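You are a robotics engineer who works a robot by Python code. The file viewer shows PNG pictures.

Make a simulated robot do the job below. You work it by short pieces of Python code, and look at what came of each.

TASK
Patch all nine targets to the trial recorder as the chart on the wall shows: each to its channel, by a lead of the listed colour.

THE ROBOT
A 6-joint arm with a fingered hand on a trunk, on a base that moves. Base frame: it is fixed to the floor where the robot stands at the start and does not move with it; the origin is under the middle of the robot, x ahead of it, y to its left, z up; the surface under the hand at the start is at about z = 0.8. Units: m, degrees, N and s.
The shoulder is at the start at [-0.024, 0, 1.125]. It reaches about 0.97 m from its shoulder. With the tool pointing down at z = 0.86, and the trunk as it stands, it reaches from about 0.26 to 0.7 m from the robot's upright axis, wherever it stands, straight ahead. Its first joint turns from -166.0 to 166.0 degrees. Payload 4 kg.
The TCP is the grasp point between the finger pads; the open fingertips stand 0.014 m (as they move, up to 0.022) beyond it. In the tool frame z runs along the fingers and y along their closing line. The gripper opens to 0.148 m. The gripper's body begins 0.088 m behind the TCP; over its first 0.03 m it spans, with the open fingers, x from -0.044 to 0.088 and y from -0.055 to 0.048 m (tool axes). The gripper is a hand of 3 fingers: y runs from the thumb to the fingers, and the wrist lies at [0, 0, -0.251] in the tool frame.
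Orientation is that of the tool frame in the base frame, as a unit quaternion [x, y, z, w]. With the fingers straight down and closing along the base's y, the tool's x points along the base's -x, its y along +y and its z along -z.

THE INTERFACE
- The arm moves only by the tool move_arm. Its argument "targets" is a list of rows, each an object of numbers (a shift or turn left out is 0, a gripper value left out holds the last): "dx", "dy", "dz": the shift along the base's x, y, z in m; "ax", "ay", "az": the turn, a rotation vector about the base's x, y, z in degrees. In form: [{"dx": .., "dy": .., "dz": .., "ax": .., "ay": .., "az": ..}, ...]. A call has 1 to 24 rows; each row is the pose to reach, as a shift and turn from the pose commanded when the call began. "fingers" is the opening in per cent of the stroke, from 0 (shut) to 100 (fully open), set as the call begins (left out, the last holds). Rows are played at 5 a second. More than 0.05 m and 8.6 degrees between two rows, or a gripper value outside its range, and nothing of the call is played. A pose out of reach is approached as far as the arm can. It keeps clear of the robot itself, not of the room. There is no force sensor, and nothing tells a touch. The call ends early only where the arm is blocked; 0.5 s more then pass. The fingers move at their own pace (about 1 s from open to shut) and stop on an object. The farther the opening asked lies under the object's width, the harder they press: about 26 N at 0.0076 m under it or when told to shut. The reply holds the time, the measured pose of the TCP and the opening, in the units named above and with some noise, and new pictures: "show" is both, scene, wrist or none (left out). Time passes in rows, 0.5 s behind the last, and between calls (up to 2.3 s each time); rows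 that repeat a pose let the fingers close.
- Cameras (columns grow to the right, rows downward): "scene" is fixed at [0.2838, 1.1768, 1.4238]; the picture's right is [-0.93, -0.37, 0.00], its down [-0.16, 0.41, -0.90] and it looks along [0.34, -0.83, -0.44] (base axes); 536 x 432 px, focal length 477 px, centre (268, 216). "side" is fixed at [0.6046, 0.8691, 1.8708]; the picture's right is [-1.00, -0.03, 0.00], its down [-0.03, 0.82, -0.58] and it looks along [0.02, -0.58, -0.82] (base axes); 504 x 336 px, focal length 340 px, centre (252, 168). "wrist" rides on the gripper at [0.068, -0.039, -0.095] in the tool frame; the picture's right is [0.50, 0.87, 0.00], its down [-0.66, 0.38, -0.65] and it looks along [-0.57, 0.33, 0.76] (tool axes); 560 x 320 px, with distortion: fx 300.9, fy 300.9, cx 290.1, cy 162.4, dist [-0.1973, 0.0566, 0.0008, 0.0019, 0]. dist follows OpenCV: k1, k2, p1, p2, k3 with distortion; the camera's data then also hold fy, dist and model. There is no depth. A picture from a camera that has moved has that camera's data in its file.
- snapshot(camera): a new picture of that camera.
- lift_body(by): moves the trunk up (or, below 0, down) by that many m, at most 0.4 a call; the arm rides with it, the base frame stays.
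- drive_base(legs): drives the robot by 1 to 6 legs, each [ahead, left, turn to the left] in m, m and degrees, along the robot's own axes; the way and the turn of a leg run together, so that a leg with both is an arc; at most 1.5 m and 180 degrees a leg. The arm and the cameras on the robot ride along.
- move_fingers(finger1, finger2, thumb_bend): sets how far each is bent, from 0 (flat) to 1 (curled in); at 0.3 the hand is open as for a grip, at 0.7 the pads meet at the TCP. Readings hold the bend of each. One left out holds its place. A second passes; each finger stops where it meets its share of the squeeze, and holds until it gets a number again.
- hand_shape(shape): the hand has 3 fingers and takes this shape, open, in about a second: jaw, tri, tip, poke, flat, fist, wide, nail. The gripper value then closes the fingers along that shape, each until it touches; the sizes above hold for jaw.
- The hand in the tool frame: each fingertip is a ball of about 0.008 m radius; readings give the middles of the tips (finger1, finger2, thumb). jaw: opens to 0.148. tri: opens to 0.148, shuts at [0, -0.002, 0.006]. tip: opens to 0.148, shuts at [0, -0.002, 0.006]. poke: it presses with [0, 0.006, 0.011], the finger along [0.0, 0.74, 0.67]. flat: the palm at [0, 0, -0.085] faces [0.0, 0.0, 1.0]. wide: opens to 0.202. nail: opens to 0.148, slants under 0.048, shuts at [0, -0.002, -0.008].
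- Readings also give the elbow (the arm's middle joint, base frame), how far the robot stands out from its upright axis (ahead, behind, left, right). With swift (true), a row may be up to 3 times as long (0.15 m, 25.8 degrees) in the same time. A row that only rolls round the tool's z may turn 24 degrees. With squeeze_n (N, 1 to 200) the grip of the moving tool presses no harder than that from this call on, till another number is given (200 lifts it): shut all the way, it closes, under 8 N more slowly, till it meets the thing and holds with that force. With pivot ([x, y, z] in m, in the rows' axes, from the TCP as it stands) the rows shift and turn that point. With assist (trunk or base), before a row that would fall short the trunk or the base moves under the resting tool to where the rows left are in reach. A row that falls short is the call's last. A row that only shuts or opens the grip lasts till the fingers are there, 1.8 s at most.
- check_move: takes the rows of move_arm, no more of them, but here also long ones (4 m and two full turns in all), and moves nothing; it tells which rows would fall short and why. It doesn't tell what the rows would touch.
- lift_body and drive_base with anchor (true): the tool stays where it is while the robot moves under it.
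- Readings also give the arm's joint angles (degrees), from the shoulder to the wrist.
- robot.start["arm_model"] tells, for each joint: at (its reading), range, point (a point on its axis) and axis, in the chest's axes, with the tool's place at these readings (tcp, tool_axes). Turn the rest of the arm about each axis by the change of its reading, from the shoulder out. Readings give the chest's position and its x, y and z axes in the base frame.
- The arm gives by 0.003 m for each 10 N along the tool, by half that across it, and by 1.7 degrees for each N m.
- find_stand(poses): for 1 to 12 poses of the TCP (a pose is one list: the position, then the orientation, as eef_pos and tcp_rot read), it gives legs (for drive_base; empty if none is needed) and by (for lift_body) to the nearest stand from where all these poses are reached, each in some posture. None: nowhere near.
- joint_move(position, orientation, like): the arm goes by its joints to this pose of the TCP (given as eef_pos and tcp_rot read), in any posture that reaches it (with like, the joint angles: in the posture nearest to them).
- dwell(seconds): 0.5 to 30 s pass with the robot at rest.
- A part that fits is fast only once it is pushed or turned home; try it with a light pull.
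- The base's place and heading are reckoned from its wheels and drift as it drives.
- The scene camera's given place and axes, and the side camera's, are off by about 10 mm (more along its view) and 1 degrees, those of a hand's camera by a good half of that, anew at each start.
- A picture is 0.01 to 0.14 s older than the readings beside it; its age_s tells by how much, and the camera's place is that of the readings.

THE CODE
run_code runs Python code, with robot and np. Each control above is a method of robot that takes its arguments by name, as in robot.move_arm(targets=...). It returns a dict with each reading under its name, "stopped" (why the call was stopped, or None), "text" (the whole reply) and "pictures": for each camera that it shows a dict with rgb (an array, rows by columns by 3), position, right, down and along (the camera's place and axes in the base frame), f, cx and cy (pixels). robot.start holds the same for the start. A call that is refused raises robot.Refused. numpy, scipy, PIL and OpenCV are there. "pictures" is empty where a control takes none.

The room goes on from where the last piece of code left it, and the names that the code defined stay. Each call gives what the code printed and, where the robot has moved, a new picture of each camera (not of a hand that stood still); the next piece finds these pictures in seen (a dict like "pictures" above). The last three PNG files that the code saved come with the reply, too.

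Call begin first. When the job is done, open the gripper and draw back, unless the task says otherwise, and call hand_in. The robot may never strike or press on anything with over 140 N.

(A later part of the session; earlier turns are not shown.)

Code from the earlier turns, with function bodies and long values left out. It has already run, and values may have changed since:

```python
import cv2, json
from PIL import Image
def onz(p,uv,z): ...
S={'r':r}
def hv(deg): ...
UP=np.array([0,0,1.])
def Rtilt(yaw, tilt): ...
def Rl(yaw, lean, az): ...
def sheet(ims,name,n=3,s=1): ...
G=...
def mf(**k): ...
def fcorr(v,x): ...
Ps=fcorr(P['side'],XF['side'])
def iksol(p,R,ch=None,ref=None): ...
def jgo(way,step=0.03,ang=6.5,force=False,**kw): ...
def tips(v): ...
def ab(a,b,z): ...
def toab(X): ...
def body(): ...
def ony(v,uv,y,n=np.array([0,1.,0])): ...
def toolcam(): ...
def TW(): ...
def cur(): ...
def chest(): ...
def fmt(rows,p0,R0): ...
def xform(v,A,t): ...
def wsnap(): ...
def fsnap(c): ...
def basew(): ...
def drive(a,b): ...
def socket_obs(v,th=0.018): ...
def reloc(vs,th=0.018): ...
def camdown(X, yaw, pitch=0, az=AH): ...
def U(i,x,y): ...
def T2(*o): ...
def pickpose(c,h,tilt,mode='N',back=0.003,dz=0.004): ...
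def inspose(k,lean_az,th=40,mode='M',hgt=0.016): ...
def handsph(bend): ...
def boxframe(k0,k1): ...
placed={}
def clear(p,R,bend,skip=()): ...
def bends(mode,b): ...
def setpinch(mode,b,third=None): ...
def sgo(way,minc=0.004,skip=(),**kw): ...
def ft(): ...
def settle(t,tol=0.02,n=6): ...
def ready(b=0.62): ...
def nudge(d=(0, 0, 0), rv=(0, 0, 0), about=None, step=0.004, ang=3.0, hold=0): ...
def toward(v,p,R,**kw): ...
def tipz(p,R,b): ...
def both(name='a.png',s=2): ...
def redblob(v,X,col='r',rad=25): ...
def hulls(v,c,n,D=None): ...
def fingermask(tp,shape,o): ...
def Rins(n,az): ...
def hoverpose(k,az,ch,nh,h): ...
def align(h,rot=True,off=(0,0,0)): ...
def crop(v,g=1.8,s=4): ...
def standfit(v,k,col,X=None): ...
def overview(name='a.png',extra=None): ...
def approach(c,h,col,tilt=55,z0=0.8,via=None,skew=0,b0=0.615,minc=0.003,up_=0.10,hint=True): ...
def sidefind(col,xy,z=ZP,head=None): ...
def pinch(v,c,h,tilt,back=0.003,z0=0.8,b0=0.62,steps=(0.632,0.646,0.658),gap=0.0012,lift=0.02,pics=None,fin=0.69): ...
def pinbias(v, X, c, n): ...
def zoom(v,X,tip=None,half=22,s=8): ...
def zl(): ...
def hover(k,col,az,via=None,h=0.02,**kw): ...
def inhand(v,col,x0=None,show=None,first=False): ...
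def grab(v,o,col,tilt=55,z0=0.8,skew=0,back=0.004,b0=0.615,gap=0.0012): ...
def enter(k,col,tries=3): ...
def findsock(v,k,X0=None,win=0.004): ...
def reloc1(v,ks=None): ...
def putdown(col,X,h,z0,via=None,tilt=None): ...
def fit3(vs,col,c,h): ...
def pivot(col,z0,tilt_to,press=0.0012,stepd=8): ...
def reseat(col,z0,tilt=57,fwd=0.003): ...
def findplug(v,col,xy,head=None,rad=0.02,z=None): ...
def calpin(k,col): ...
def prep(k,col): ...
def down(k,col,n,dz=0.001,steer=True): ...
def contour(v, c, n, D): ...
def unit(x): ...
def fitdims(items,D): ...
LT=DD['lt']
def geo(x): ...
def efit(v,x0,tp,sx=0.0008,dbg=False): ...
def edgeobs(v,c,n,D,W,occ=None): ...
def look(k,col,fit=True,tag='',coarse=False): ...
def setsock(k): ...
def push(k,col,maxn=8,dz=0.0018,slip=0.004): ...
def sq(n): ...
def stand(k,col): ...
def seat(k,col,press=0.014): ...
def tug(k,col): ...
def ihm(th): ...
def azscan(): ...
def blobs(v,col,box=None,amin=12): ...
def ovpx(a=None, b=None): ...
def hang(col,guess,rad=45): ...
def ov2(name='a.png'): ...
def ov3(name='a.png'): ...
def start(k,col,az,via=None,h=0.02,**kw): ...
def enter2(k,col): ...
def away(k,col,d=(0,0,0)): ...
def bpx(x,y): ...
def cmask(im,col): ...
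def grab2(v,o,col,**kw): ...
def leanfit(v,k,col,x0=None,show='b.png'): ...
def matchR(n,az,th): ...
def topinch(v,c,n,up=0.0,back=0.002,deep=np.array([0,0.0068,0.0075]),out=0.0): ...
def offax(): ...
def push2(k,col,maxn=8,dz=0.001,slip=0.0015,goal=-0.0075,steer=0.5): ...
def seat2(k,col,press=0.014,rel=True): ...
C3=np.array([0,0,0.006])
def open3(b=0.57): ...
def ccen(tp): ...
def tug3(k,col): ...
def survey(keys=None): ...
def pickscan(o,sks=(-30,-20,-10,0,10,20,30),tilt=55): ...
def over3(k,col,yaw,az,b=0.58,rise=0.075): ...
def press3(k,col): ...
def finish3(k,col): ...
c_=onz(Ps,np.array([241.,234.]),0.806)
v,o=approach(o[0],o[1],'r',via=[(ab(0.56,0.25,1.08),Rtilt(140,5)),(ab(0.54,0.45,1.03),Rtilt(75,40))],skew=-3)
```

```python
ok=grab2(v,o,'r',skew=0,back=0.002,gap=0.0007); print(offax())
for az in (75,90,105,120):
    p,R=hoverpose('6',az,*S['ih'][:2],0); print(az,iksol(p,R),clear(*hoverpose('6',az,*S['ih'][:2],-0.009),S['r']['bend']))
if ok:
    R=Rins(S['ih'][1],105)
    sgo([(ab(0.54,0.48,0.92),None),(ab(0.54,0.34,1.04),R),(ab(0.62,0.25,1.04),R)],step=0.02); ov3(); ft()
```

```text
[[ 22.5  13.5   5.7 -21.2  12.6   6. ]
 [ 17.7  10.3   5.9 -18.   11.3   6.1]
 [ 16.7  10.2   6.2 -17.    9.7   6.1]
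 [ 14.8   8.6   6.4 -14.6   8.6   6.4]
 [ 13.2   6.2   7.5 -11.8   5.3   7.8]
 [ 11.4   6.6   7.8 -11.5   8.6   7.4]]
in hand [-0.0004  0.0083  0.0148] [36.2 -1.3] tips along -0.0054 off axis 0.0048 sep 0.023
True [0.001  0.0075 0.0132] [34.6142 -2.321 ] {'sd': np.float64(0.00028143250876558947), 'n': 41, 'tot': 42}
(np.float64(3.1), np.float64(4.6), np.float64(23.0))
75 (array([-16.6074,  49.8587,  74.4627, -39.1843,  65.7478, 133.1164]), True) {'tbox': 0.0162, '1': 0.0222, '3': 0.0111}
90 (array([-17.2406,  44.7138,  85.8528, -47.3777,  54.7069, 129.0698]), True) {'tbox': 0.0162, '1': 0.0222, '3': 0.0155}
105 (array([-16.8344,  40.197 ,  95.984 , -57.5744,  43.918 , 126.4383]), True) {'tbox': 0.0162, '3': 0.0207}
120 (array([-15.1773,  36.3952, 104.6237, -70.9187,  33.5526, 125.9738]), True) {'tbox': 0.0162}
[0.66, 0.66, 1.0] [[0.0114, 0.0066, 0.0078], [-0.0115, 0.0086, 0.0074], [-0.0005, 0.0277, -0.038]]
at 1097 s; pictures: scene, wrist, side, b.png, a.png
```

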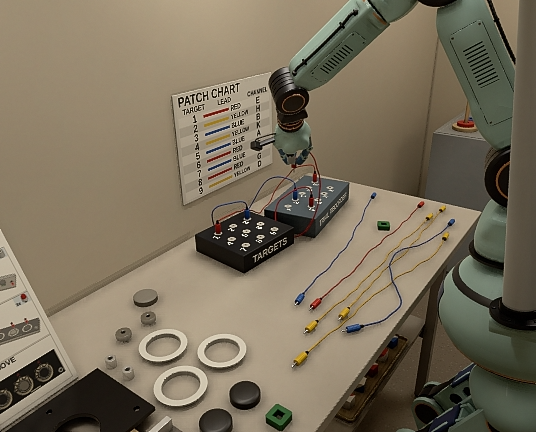

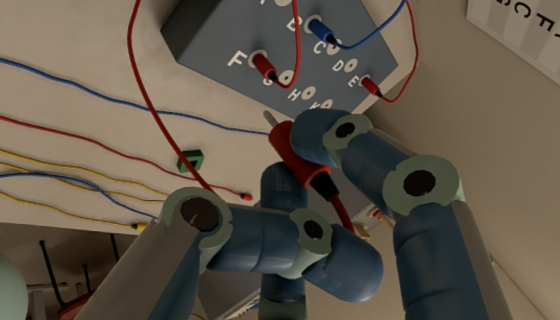

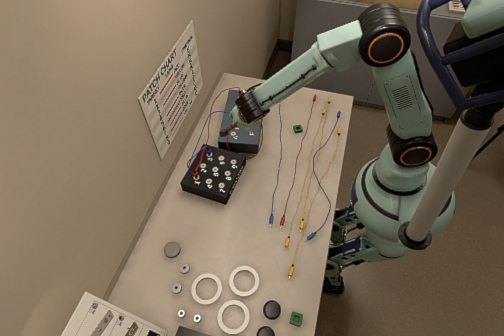

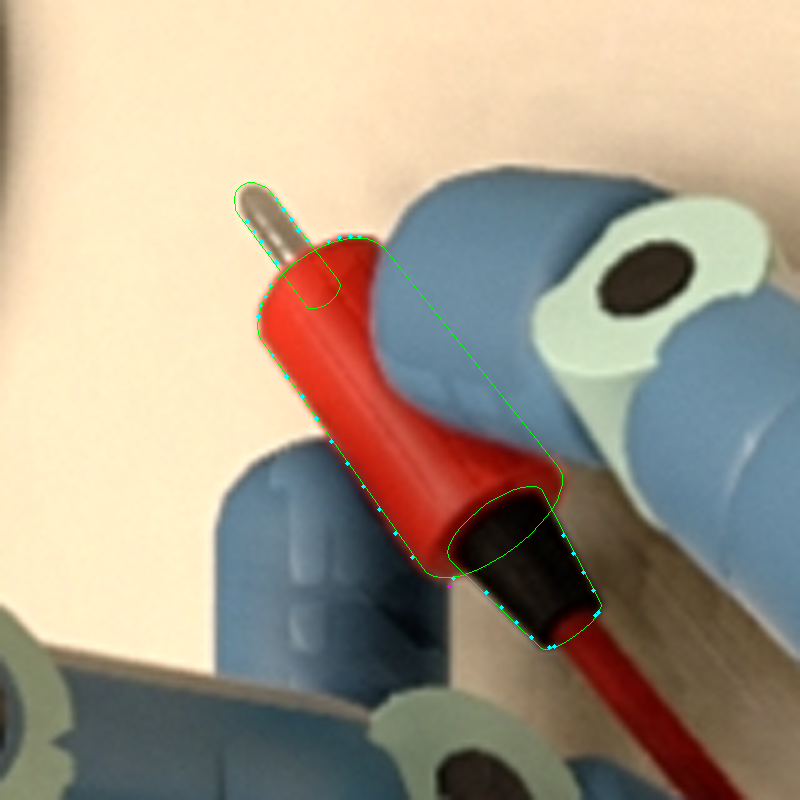

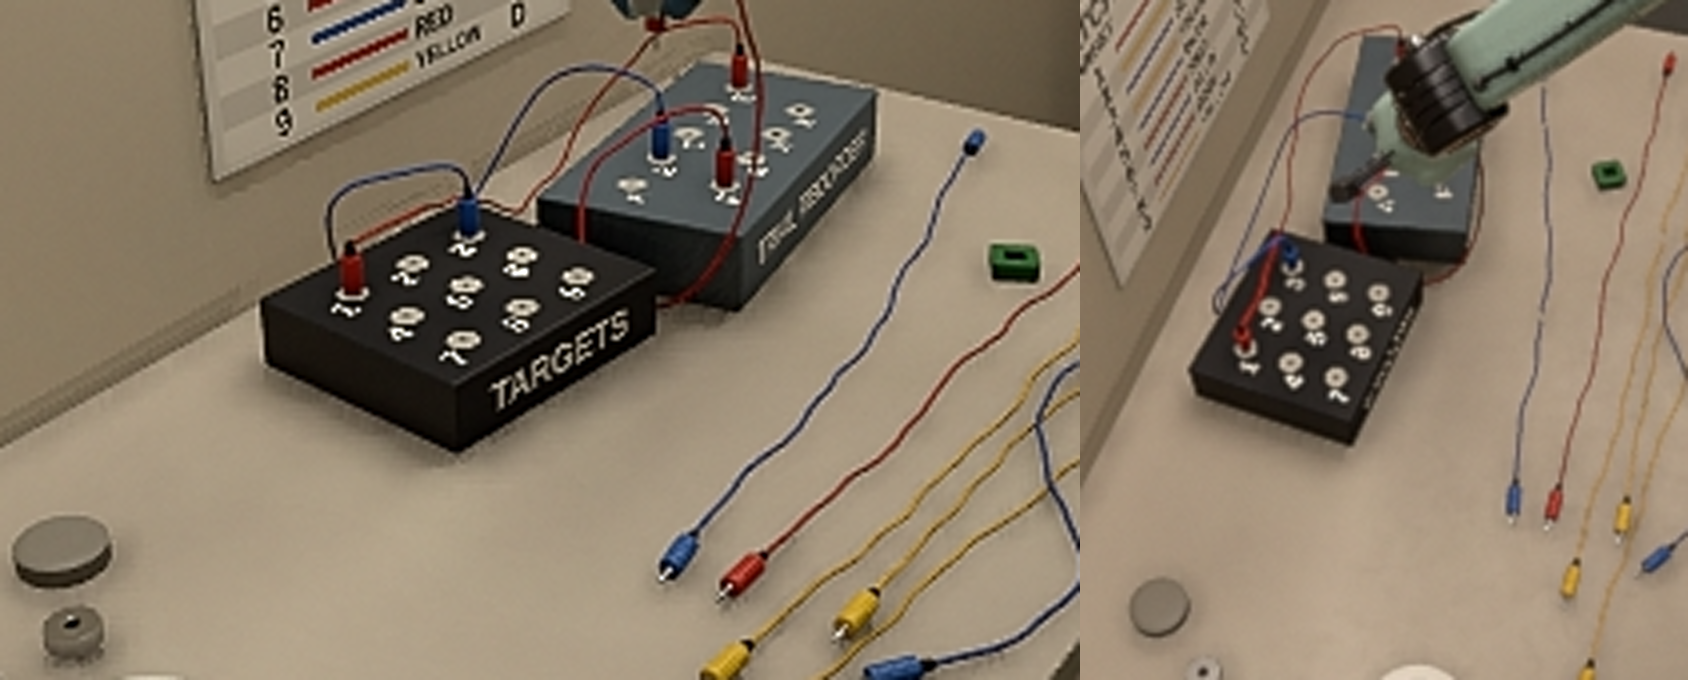

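```python
start('6','r',105); ov2(); print(offax())
```

```text
insert clearance {'tbox': 0.0162, '3': 0.0207}
pos [0.7465, 0.1177, 0.9068] q [-16.9, 38.0, 0.0, 96.2, -56.1, 44.8, 124.2] w 0.0375 [0.66, 0.66, 1.0] [[0.0114, 0.0066, 0.0078], [-0.0115, 0.0086, 0.0074], [0.0005, 0.0297, -0.0379]] base [0.1952, 0.2303, -14.4] t 1100.5
reloc 3 [-2.3  0.9  0. ]
hover far -2.8 side -2.2 h 18.2 | tilt [1.3 7.4] ih [ 1.2  8.2 14.1] [41.6  0.2] 33 / 42 disc 72
(np.float64(4.8), np.float64(4.5), np.float64(23.0))
at 1101 s; pictures: scene, wrist, side, b.png, a.png
```

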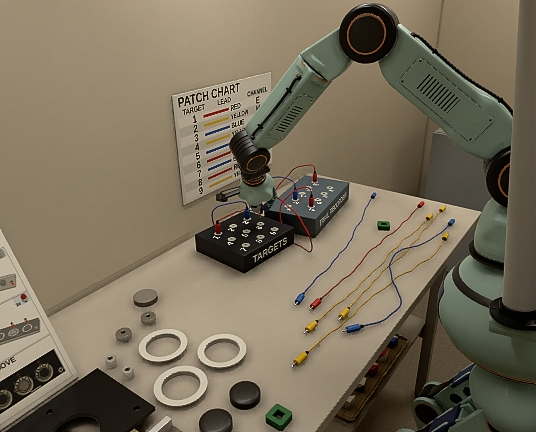

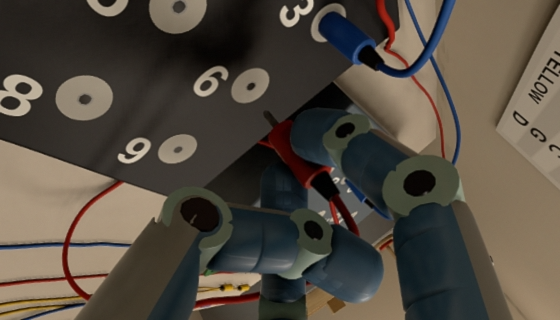

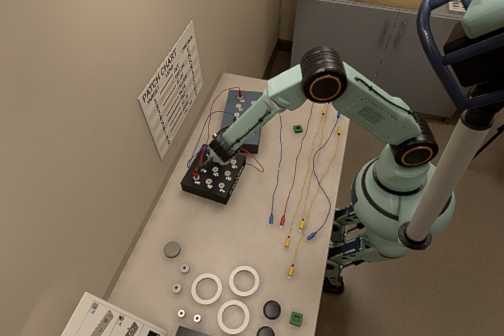

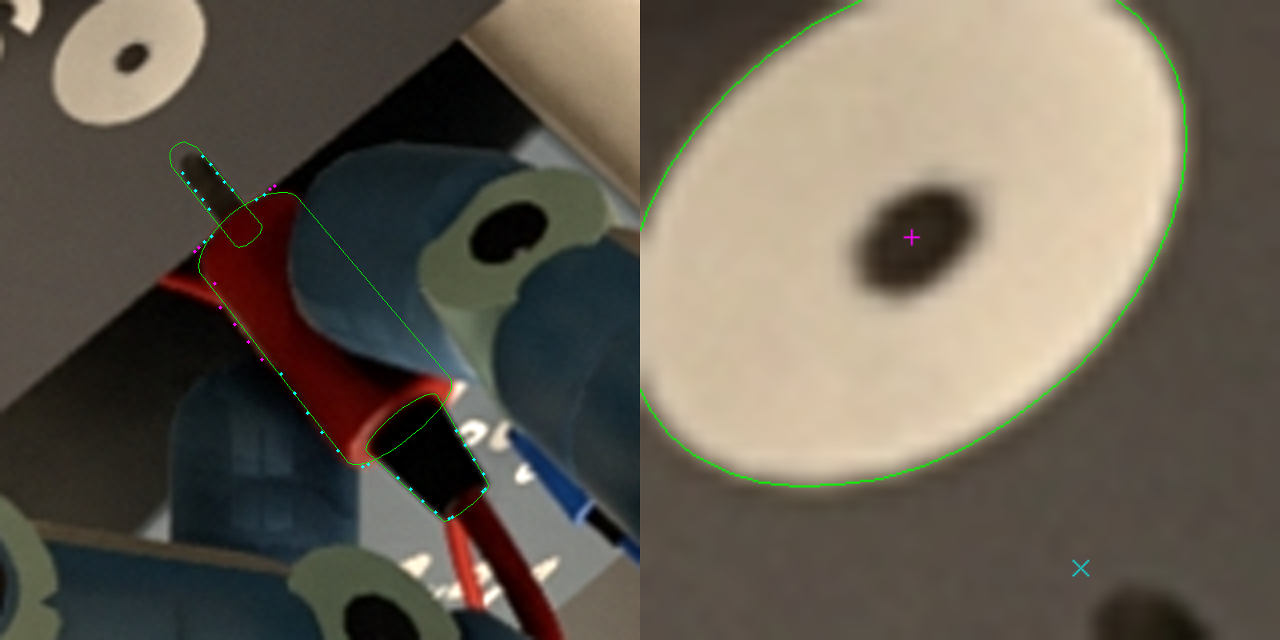

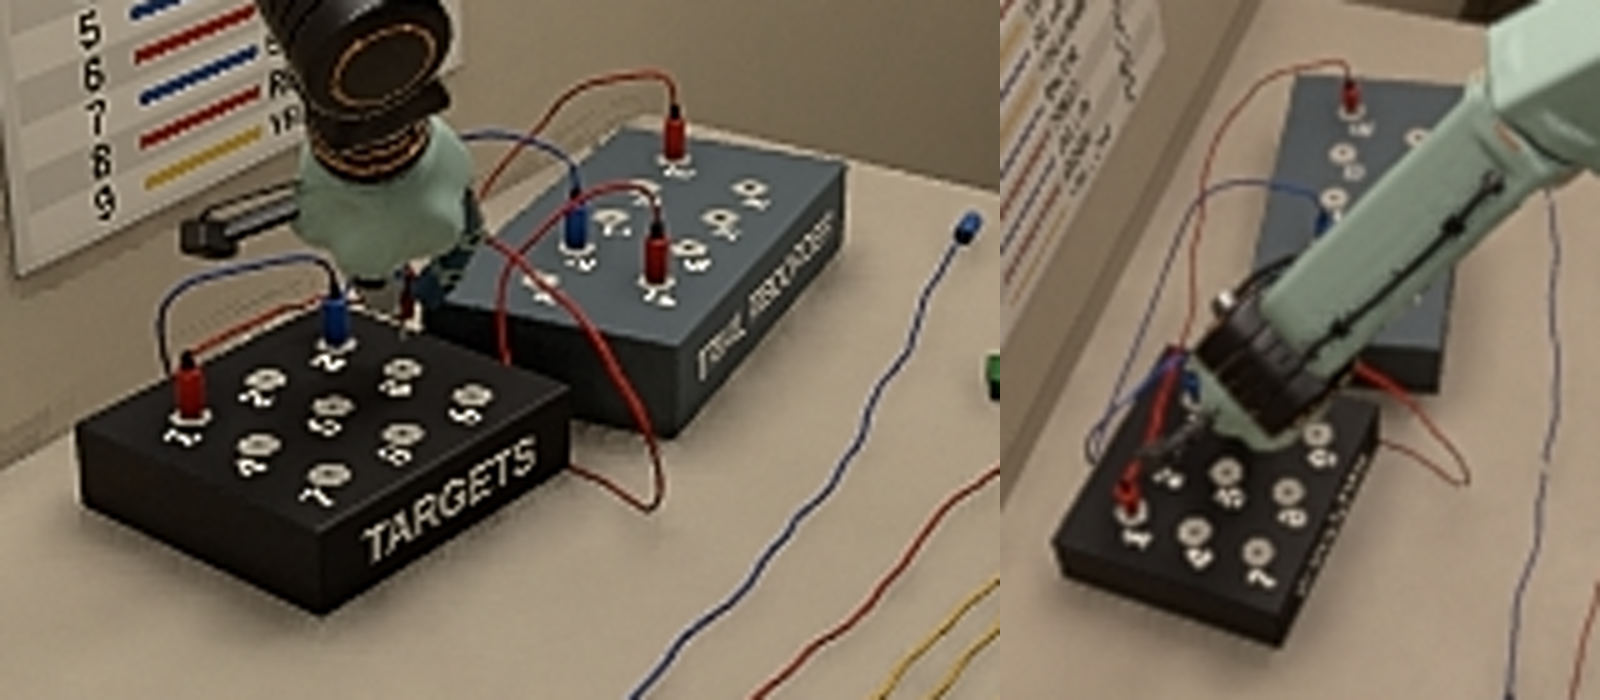

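```python
def enter2(k,col):
    align(0.013,False); look(k,col,tag='13mm',coarse=True); align(0.008); look(k,col,tag='8mm')
    if np.abs(S['L']['n'][:2]).max()>0.035: align(0.006); look(k,col,tag='6mm')
    align(0.003,False); look(k,col,tag='3mm'); ims=[zl()]
    for i in range(7):
        ims+=down(k,col,1)
        if S['L']['h']<-0.0014 or (i>=4 and S['L']['h']>-0.0003): break
    sheet(ims+[cv2.resize(S['dbg'],(352,352))],'a.png',4,0.95); print(offax())
enter2('6','r')
```

```text
13mm far 1.9 side -3.9 h 13.1 | tilt [-3.1  8.6] ih [-0.9  8.2 15. ] [43.8 -3.9] 21 / 36 disc 72
8mm far -7.1 side -0.5 h 9.2 | tilt [2.4 6.6] ih [-0.2  7.5 13.8] [49.6 -0.3] 20 / 31 disc 72
6mm far -1.9 side 1.5 h 6.6 | tilt [1.5 2.1] ih [ 0.5  7.4 13.2] [51.5  1.9] 22 / 34 disc 72
3mm far 2.7 side 0.2 h 1.7 | tilt [2.1 3.2] ih [-0.5  8.  15.2] [52.4  2.7] 24 / 36 disc 72
down far 8.9 side 0.2 h 0.8 | tilt [-2.4 -8.4] ih [-1.2  8.4 16.5] [42.1 -4.2] 21 / 36 disc 72
down far 8.2 side -0.0 h 0.3 | tilt [-2.9 -9.3] ih [-1.   8.2 16.1] [41.2 -4.9] 19 / 36 disc 72
down far 7.7 side 0.2 h -2.0 | tilt [-2.1 -7.6] ih [-1.   8.3 16.2] [42.8 -3.8] 23 / 34 disc 68
(np.float64(6.3), np.float64(5.9), np.float64(23.0))
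at 1106 s; pictures: scene, wrist, side, a.png
```

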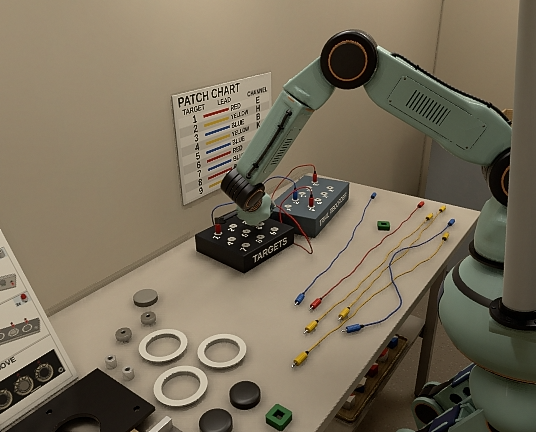

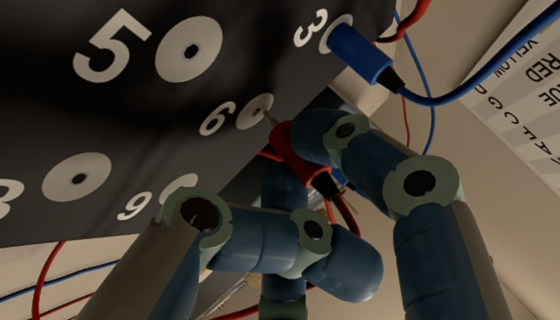

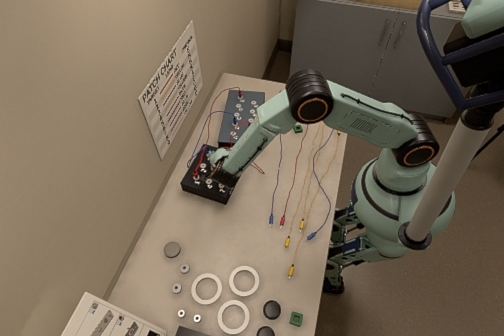

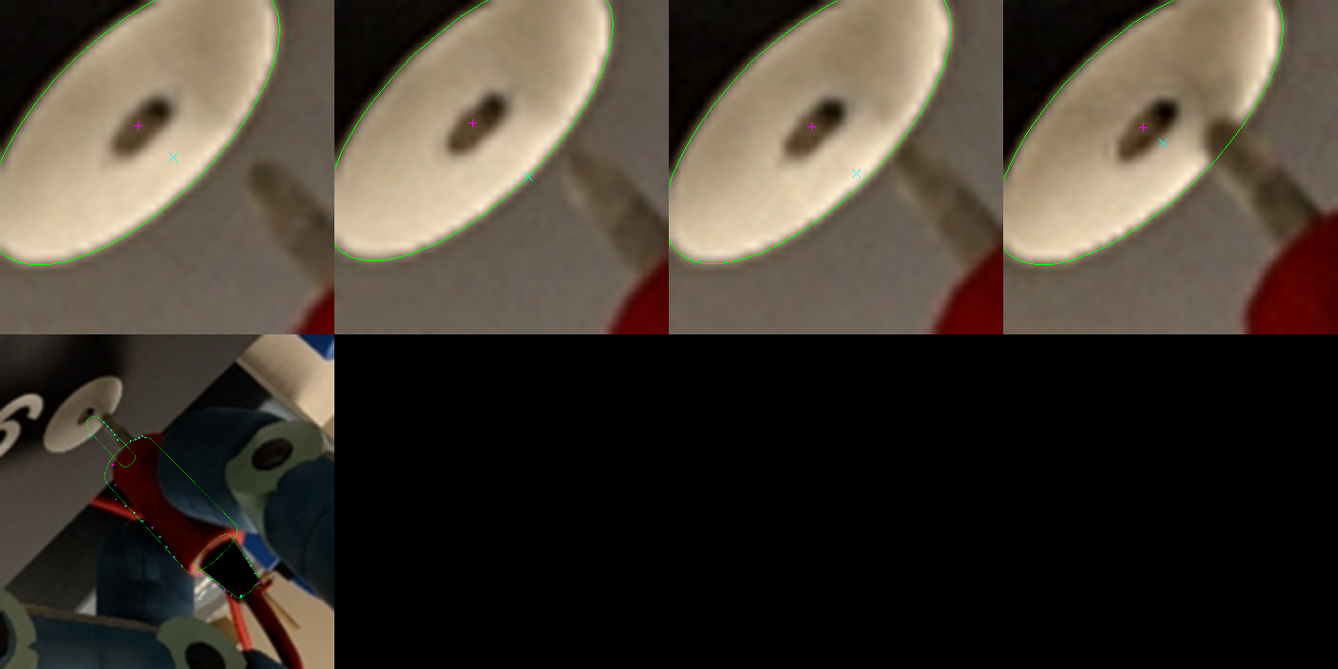

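```python
def refit(v,col,x0,wide=False):
    tp=S['r']['fingertips']; cands=[]
    def tr(x):
        try: ih=efit(v,np.array(x,float),tp,dbg=True)
        except Exception: return 0
        e=S['efit']; sc=e['n']-0.7*(e['tot']-e['n'])-0.15*np.abs(ih[2]-x0).sum(); cands.append((sc,ih,dict(e),S['dbg'])); return e['n']/max(e['tot'],36)
    if tr(x0)<0.93 or wide:
        if tr(inhand(v,col,x0)[2])<0.95 or wide:
            for dy,dz in ((0,0),(1.2,0.8),(-1.2,-0.8),(0.8,-1.2),(-0.8,1.2),(1.6,-2.4)):
                for dt in (0,-2.5,2.5): tr(x0+np.array([0,dy,dz,dt,0]))
    b=max(cands,key=lambda t:t[0]); S['efit']=b[2]; S['dbg']=b[3]; return b[1]
def look(k,col,fit=True,tag='',coarse=False,strict=True):
    v=wsnap(); p,R=v['tool']; ih=refit(v,col,S['ih'][2],wide=coarse=='wide'); good=S['efit']['n']>=0.8*max(S['efit']['tot'],36)
    if good: S['ih']=ih
    c,n,x=ih; X=findsock(v,k,S.get('X0'),win=0.004 if S.get('X0') is not None else 0.006); ok=X is not None
    if ok:
        S['Xs'].append(X); S['X0']=np.mean(S['Xs'],0); dv=unit(X-v['position']); X=X+dv*((S['X0']-X)@dv)
    else: X=S['X0'].copy()
    tip=p+R@(c+n*LT); o=v['position']; d=unit(tip-o); tip=tip+d*S['dd']; nw=R@n; e=unit(d*[1,1,0]); E=tip-X
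    print('%s far %.1f side %.1f h %.1f | tilt'%(tag,E@e*1000,E@np.cross(UP,e)*1000,E[2]*1000),np.degrees(nw[:2]).round(1),'ih',(c*1000).round(1),(x[3:]*2).round(1),S['efit']['n'],'/',S['efit']['tot'],'disc',S['last'][1] if ok else 0)
    S['L']=dict(v=v,X=X,tip=tip,n=nw,c=p+R@c,o=o,d=d,ok=ok,h=E[2],lat=np.linalg.norm(E[:2]),e=e)
    if strict and not (good and ok):
        sheet([S['dbg'],cv2.resize(zl(),(800,800))],'b.png',2,0.8); raise RuntimeError('poor fit')
    return v
nudge(UP*0.01,step=0.003); x0=np.array([1.0,8.0,13.5,19,-1.]); S['ih']=(*geo(x0),x0); S['ps0']=-2; setsock('6')
look('6','r',coarse='wide',strict=False); sheet([S['dbg'],cv2.resize(zl(),(800,800))],'b.png',2,0.8); print(offax())
```

```text
far 6.6 side 2.0 h 9.2 | tilt [  0.3 -11.6] ih [ 1.1  8.2 14.5] [38.3 -2.4] 35 / 40 disc 72
(np.float64(4.8), np.float64(5.0), np.float64(23.0))
at 1107 s; pictures: scene, wrist, side, b.png
```

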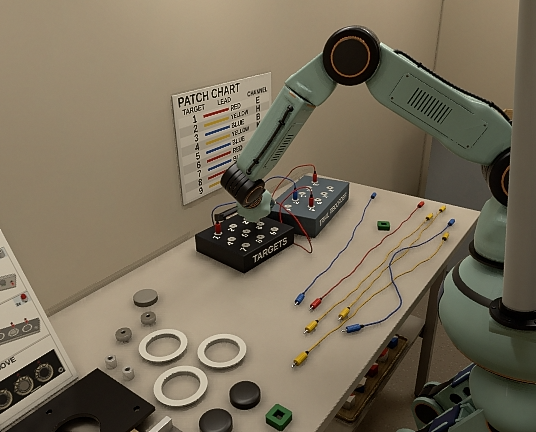

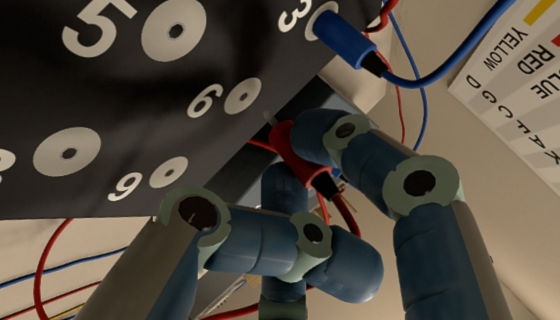

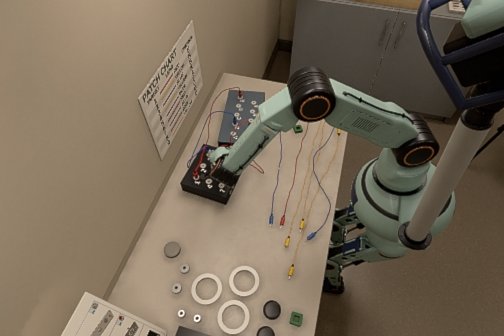

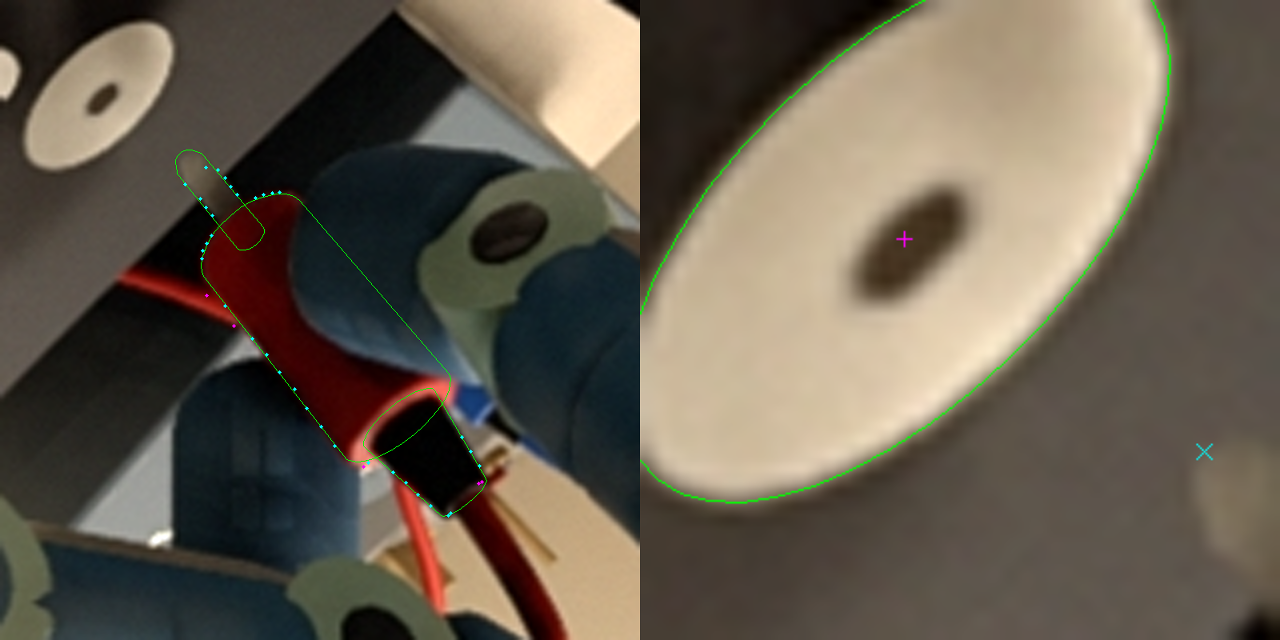

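```python
align(0.013); look('6','r',tag='sq'); enter2('6','r')
```

```text
sq far -1.0 side 1.0 h 14.1 | tilt [1.1 2.1] ih [ 1.   8.5 14.4] [40.1 -1. ] 37 / 42 disc 72
13mm far -0.3 side -0.2 h 12.7 | tilt [1.  2.1] ih [ 1.1  8.6 14.4] [40.1 -1. ] 38 / 42 disc 72
8mm far 1.7 side -0.4 h 9.0 | tilt [-0.7 -1.2] ih [ 1.3  8.4 14. ] [39.1 -1.8] 37 / 41 disc 72
3mm far -0.8 side 1.2 h 2.4 | tilt [-0.6 -1.1] ih [ 1.2  8.5 14.1] [39.2 -1.7] 40 / 42 disc 69
down far -0.3 side -0.3 h 1.0 | tilt [-0.7 -1. ] ih [ 1.2  8.5 14.2] [39.3 -1.7] 39 / 42 disc 68
down far 0.1 side -1.0 h 0.2 | tilt [-0.7 -1. ] ih [ 1.2  8.5 14.2] [39.3 -1.7] 40 / 42 disc 67
down far -0.2 side -1.1 h -0.7 | tilt [-0.6 -0.9] ih [ 1.   8.5 14.4] [39.3 -1.6] 41 / 42 disc 68
down far -1.0 side -0.7 h -1.0 | tilt [-0.5 -1.8] ih [ 1.3  8.5 14. ] [38.5 -1.7] 41 / 42 disc 67
down far -0.7 side -0.8 h -1.1 | tilt [-0.7 -2. ] ih [ 1.2  8.5 14.1] [38.3 -1.9] 41 / 42 disc 64
down far -0.4 side -0.1 h -2.9 | tilt [ 0.2 -2.4] ih [ 1.3  8.6 13.9] [37.8 -1.2] 40 / 42 disc 60
(np.float64(4.7), np.float64(4.3), np.float64(23.0))
at 1113 s; pictures: scene, wrist, side, a.png
```

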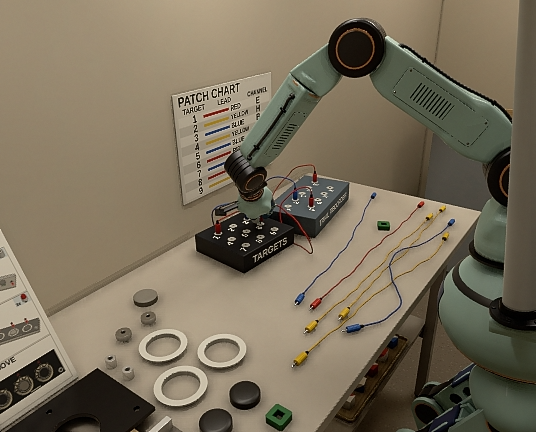

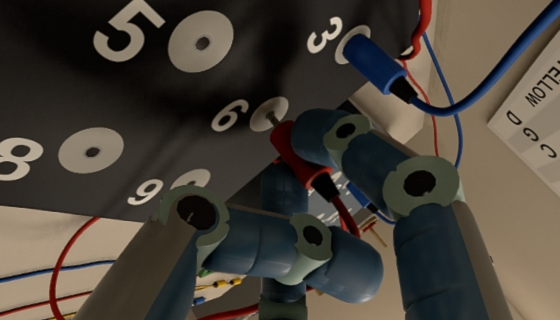

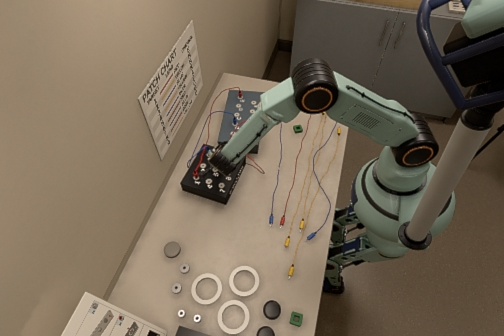

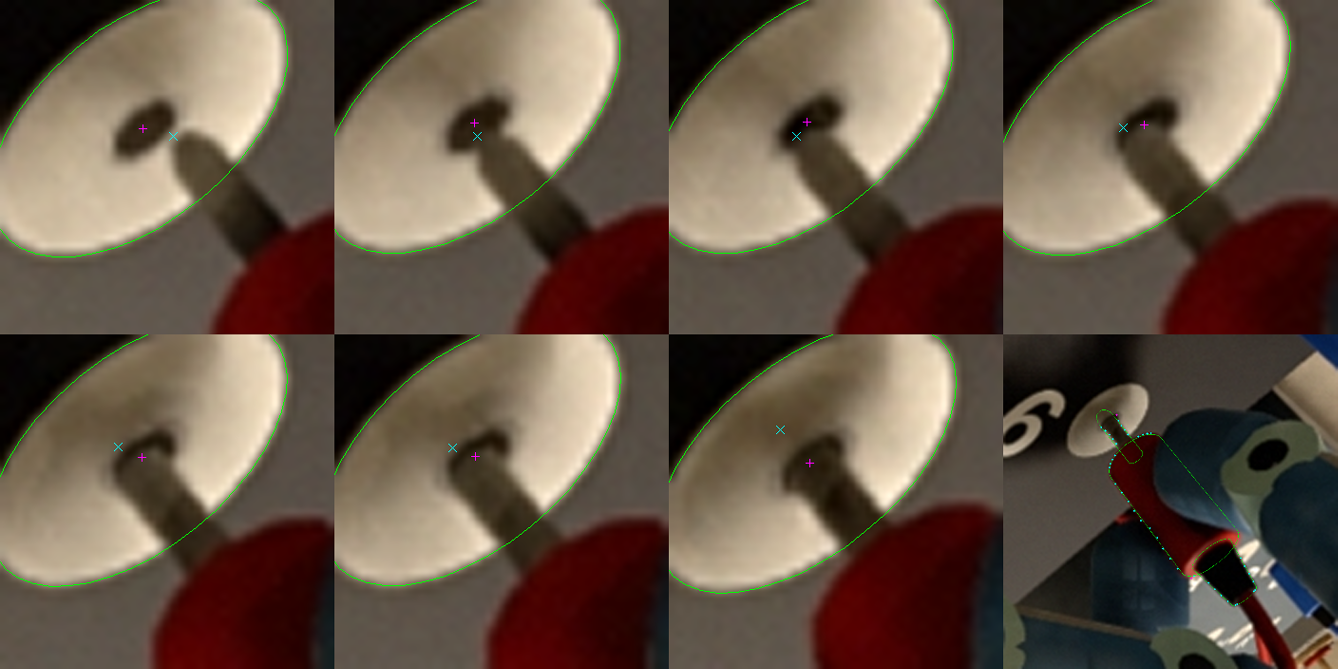

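```python
ims=push2('6','r',goal=-0.006,slip=0.001); sheet(ims+[cv2.resize(S['dbg'],(352,352))],'a.png',4,0.9)
```

```text
push far -0.0 side -0.0 h -3.7 | tilt [ 0.  -1.1] ih [ 1.2  8.8 14. ] [39.  -1.1] 40 / 42 disc 65
    hand down 0.2 of 1.0; off/along/sep 4.4 4.1 23.5
push far 0.1 side -0.1 h -4.5 | tilt [-0.7 -1.8] ih [ 1.6  8.8 13.3] [38.5 -1.9] 39 / 42 disc 59
    hand down 1.2 of 2.0; off/along/sep 4.1 3.6 22.1
push far 0.4 side -0.1 h -4.6 | tilt [-0.9 -2. ] ih [ 1.6  8.8 13.5] [38.3 -2.1] 38 / 42 disc 55
    hand down 1.2 of 3.0; off/along/sep 4.3 3.7 22.1
push far -1.0 side -0.2 h -5.7 | tilt [-0.4  1.3] ih [ 1.1  9.1 14.1] [41.4 -0.9] 35 / 40 disc 52
    hand down 2.1 of 4.0; off/along/sep 5.1 3.8 22.1
push far -0.0 side -0.3 h -7.5 | tilt [-1.   1.8] ih [ 1.1  9.1 14. ] [42.1 -1.4] 37 / 38 disc 48
    hand down 4.0 of 5.0; off/along/sep 5.0 3.6 22.1
at 1115 s; pictures: scene, wrist, side, a.png
```

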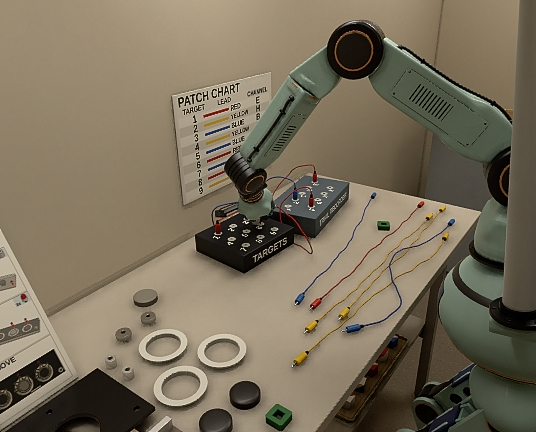

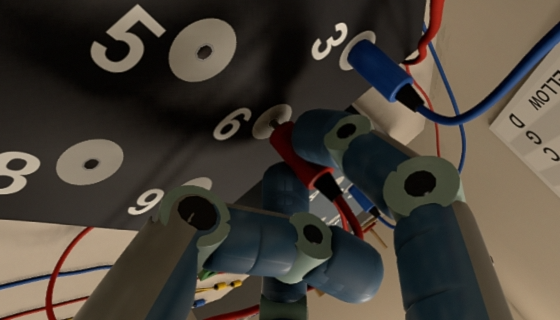

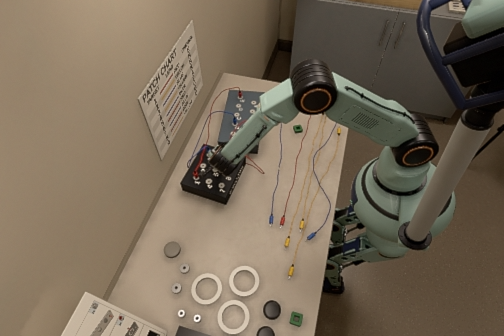

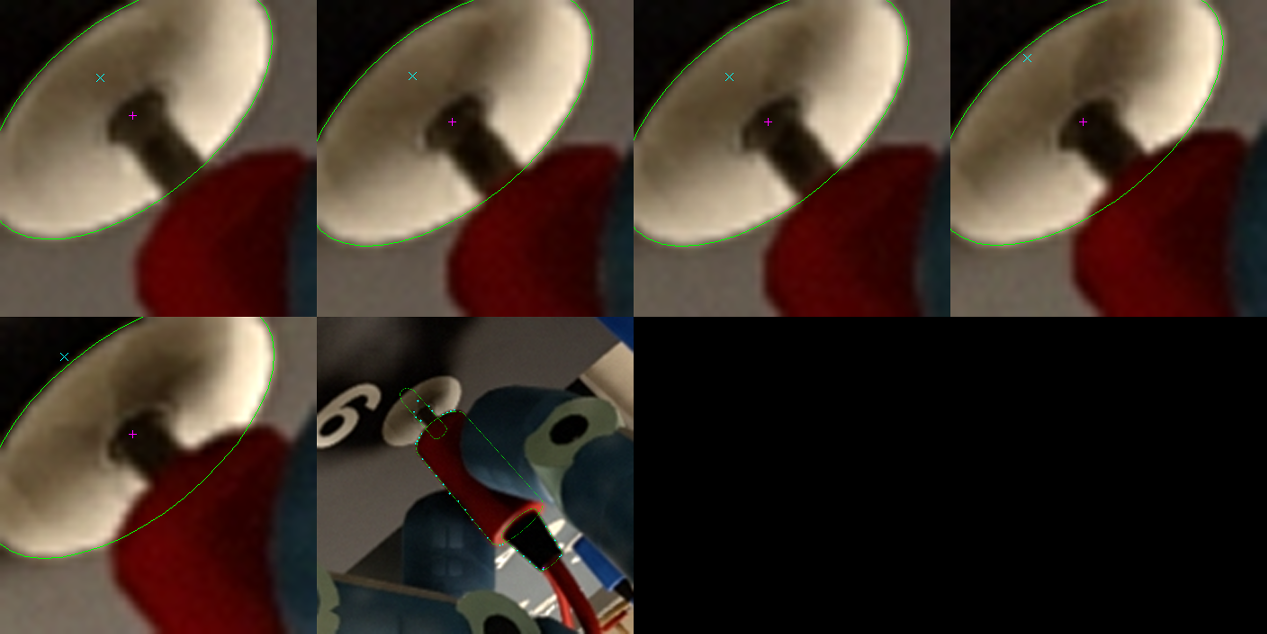

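```python
def letgo(k,col,az,rise=0.085):
    mf(finger1=0.645,finger2=0.645); mf(finger1=0.62,finger2=0.62)
    v=wsnap(); c,n,x,X=leanfit(v,k,col,show='a.png'); S['lf']=(v,c,n,x,X); B=c-n*0.0215
    nudge(UP*0.022+hv(az)*0.006,step=0.004); R=Rtilt(az,0)
    sgo([(B+UP*0.04+hv(az)*0.012,Rl(az,18,az+180)),(B+UP*rise+hv(az)*0.005-R@C3,R)],step=0.008,ang=4)
    Image.fromarray(cv2.resize(wsnap()['rgb'],None,fx=1.6,fy=1.6)).save('b.png'); ov2('c.png')
def over3(k,col,yaw,b=0.58,rise=0.085):
    v,c,n,x,X=S['lf']; B=c-n*0.0215; R=Rtilt(yaw,0); print(clear(G[k]+UP*0.034-R@C3,R,[b]*3))
    sgo([(B+UP*rise-R@C3,R)],step=0.01,ang=7); open3(b)
    sgo([(B+UP*0.025-R@C3,R)],step=0.01,ang=5); v=wsnap(); reloc1(v); v=wsnap(); setsock(k); S['lf']=(v,)+leanfit(v,k,col,x); ov2('c.png')
print(Rl(105,18,285)[:,2],cur()[1][:,2])
letgo('6','r',105)
```

```text
[ 0.08   -0.2985 -0.9511] [ 0.1492 -0.6267 -0.7649]
lean 1.8 toward az 172 depth 6.3
at 1122 s; pictures: scene, wrist, side, a.png, b.png, c.png
```

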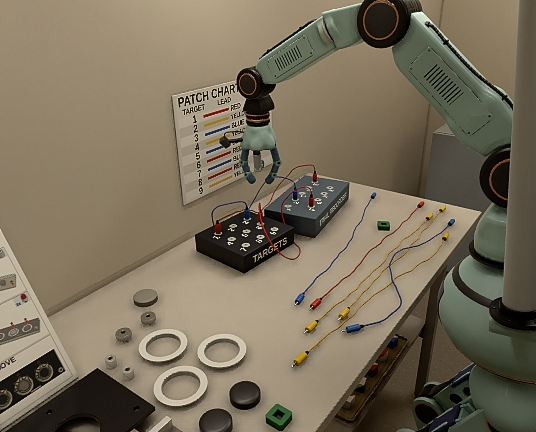

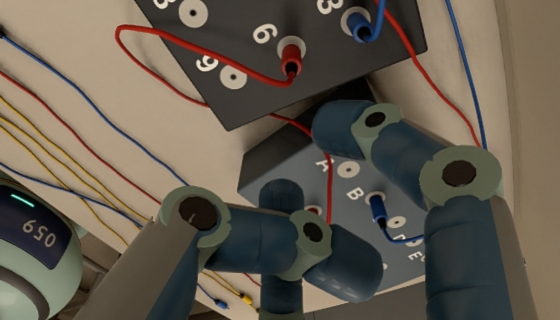

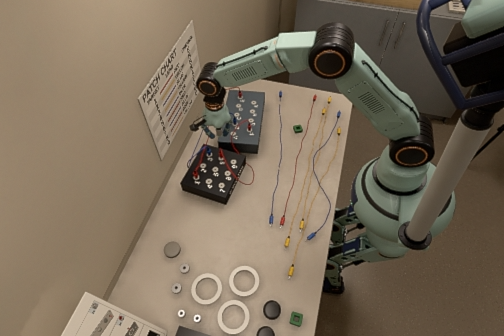

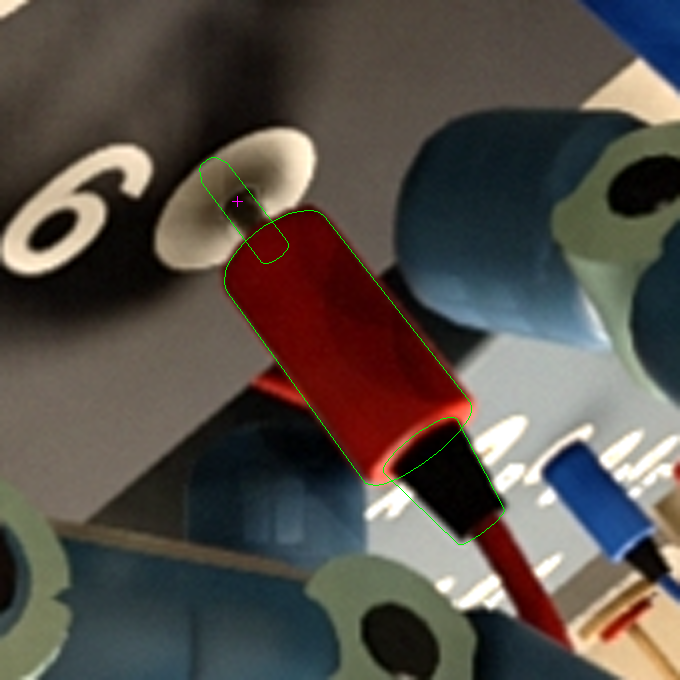

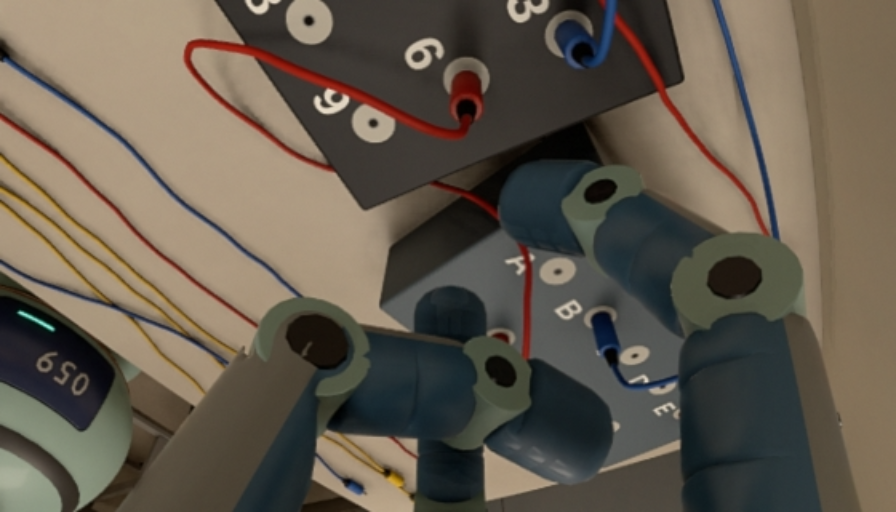

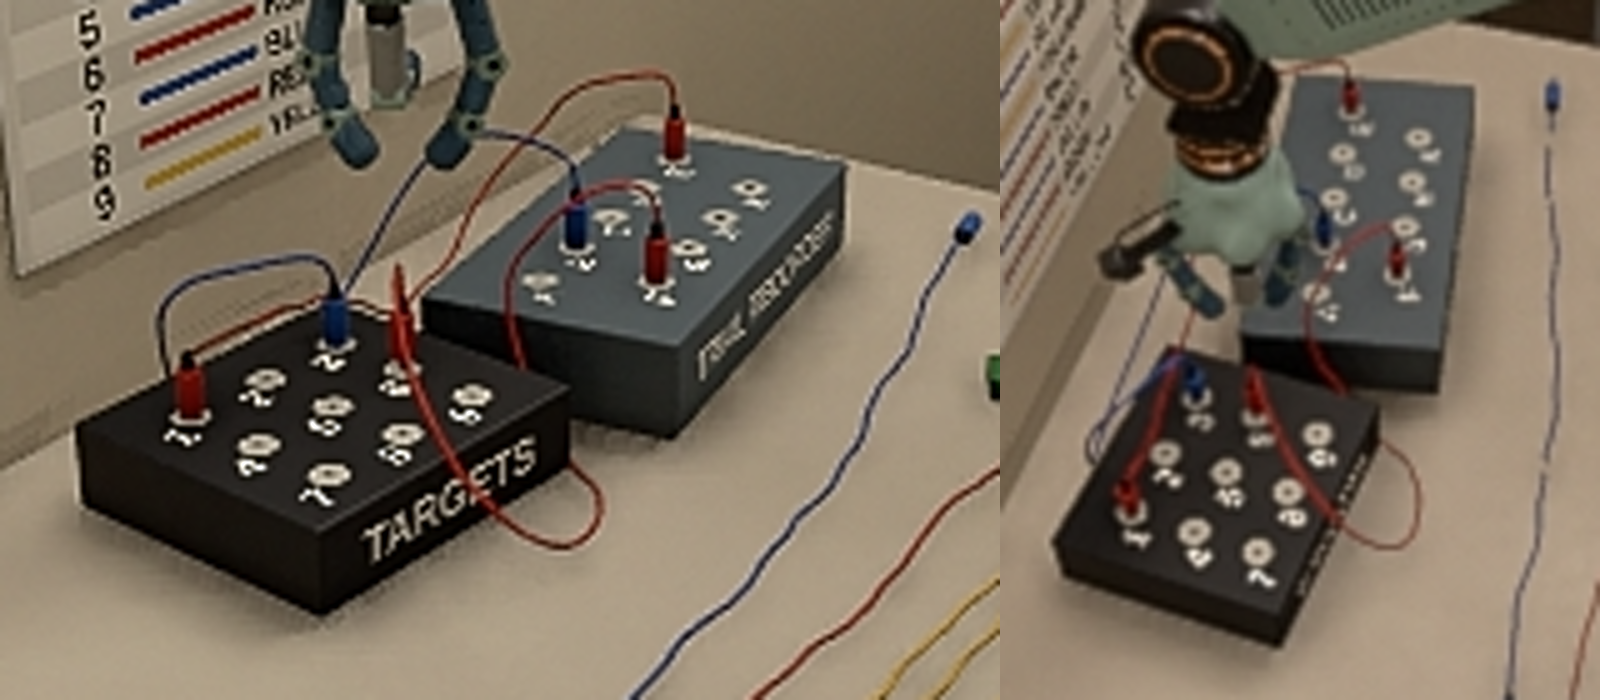

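```python
def hold3(k,col):
    v,c,n,x,X=S['lf']; p,R=v['tool']; B=c-n*0.0135+UP*0.0085; nudge(B-(p+R@C3),step=0.004); sq(8)
    for b in (0.62,0.65,0.67,0.70): mf(finger1=b,finger2=b,thumb_bend=b)
    ft(); centre3(k)
def centre3(k):
    v=wsnap(); p,R=v['tool']; X=S['lf'][4]; X2=findsock(v,k,X); X=X if X2 is None or S['last'][1]<25 else X2
    m=p+R@ccen(S['r']['fingertips']); print('hold at',((m-X)*1000).round(1)); nudge((X-m)*[1,1,0],step=0.0015); S['h0']=m[2]-X[2]
def spin3(deg):
    p,R=cur(); nudge((0,0,0),(0,0,deg),about=p+R@ccen(S['r']['fingertips']),ang=5)
def press3(k,col):
    sq(20); v=wsnap(); ims=[crop(v,1.6,3)]; z0=v['tool'][0][2]; h0=S['h0']; lg=[]
    for i in range(9):
        nudge(-UP*0.003,step=0.0015); v=wsnap(); d=z0-v['tool'][0][2]; lg.append(round(float(d)*1000,1))
        if (i+1)*0.003-d>0.0075: break
    print('moved',lg,'tips end at %.1f'%((h0-d)*1000)); ft(); ims.append(crop(v,1.6,3))
    nudge(UP*0.009,step=0.003); mf(finger1=0.65,finger2=0.65,thumb_bend=0.65); mf(finger1=0.60,finger2=0.60,thumb_bend=0.60); sq(13)
    v,g,X,im=stand(k,col); S['seatX']=X; print('gap',g); sheet(ims+[cv2.resize(im,(420,420))],'b.png',3,1.0); return g,h0-d
over3('6','r',55); hold3('6','r'); spin3(55); centre3('6'); ov2('a.png'); spin3(55); centre3('6'); ov2('c.png')
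```

```text
{'3': 0.0215}
reloc 5 [0.4 0.7 0. ]
lean 3.8 toward az 174 depth 8.5
[0.68, 0.68, 0.7] [[0.0083, 0.0045, 0.0075], [-0.0081, 0.0048, 0.0069], [0.0004, -0.0099, 0.0067]]
hold at [-1.6 -0.  42.4]
hold at [ 0.2 -1.5 42.2]
hold at [ 0.4 -0.5 41.6]
at 1144 s; pictures: scene, wrist, side, b.png, a.png, c.png
```

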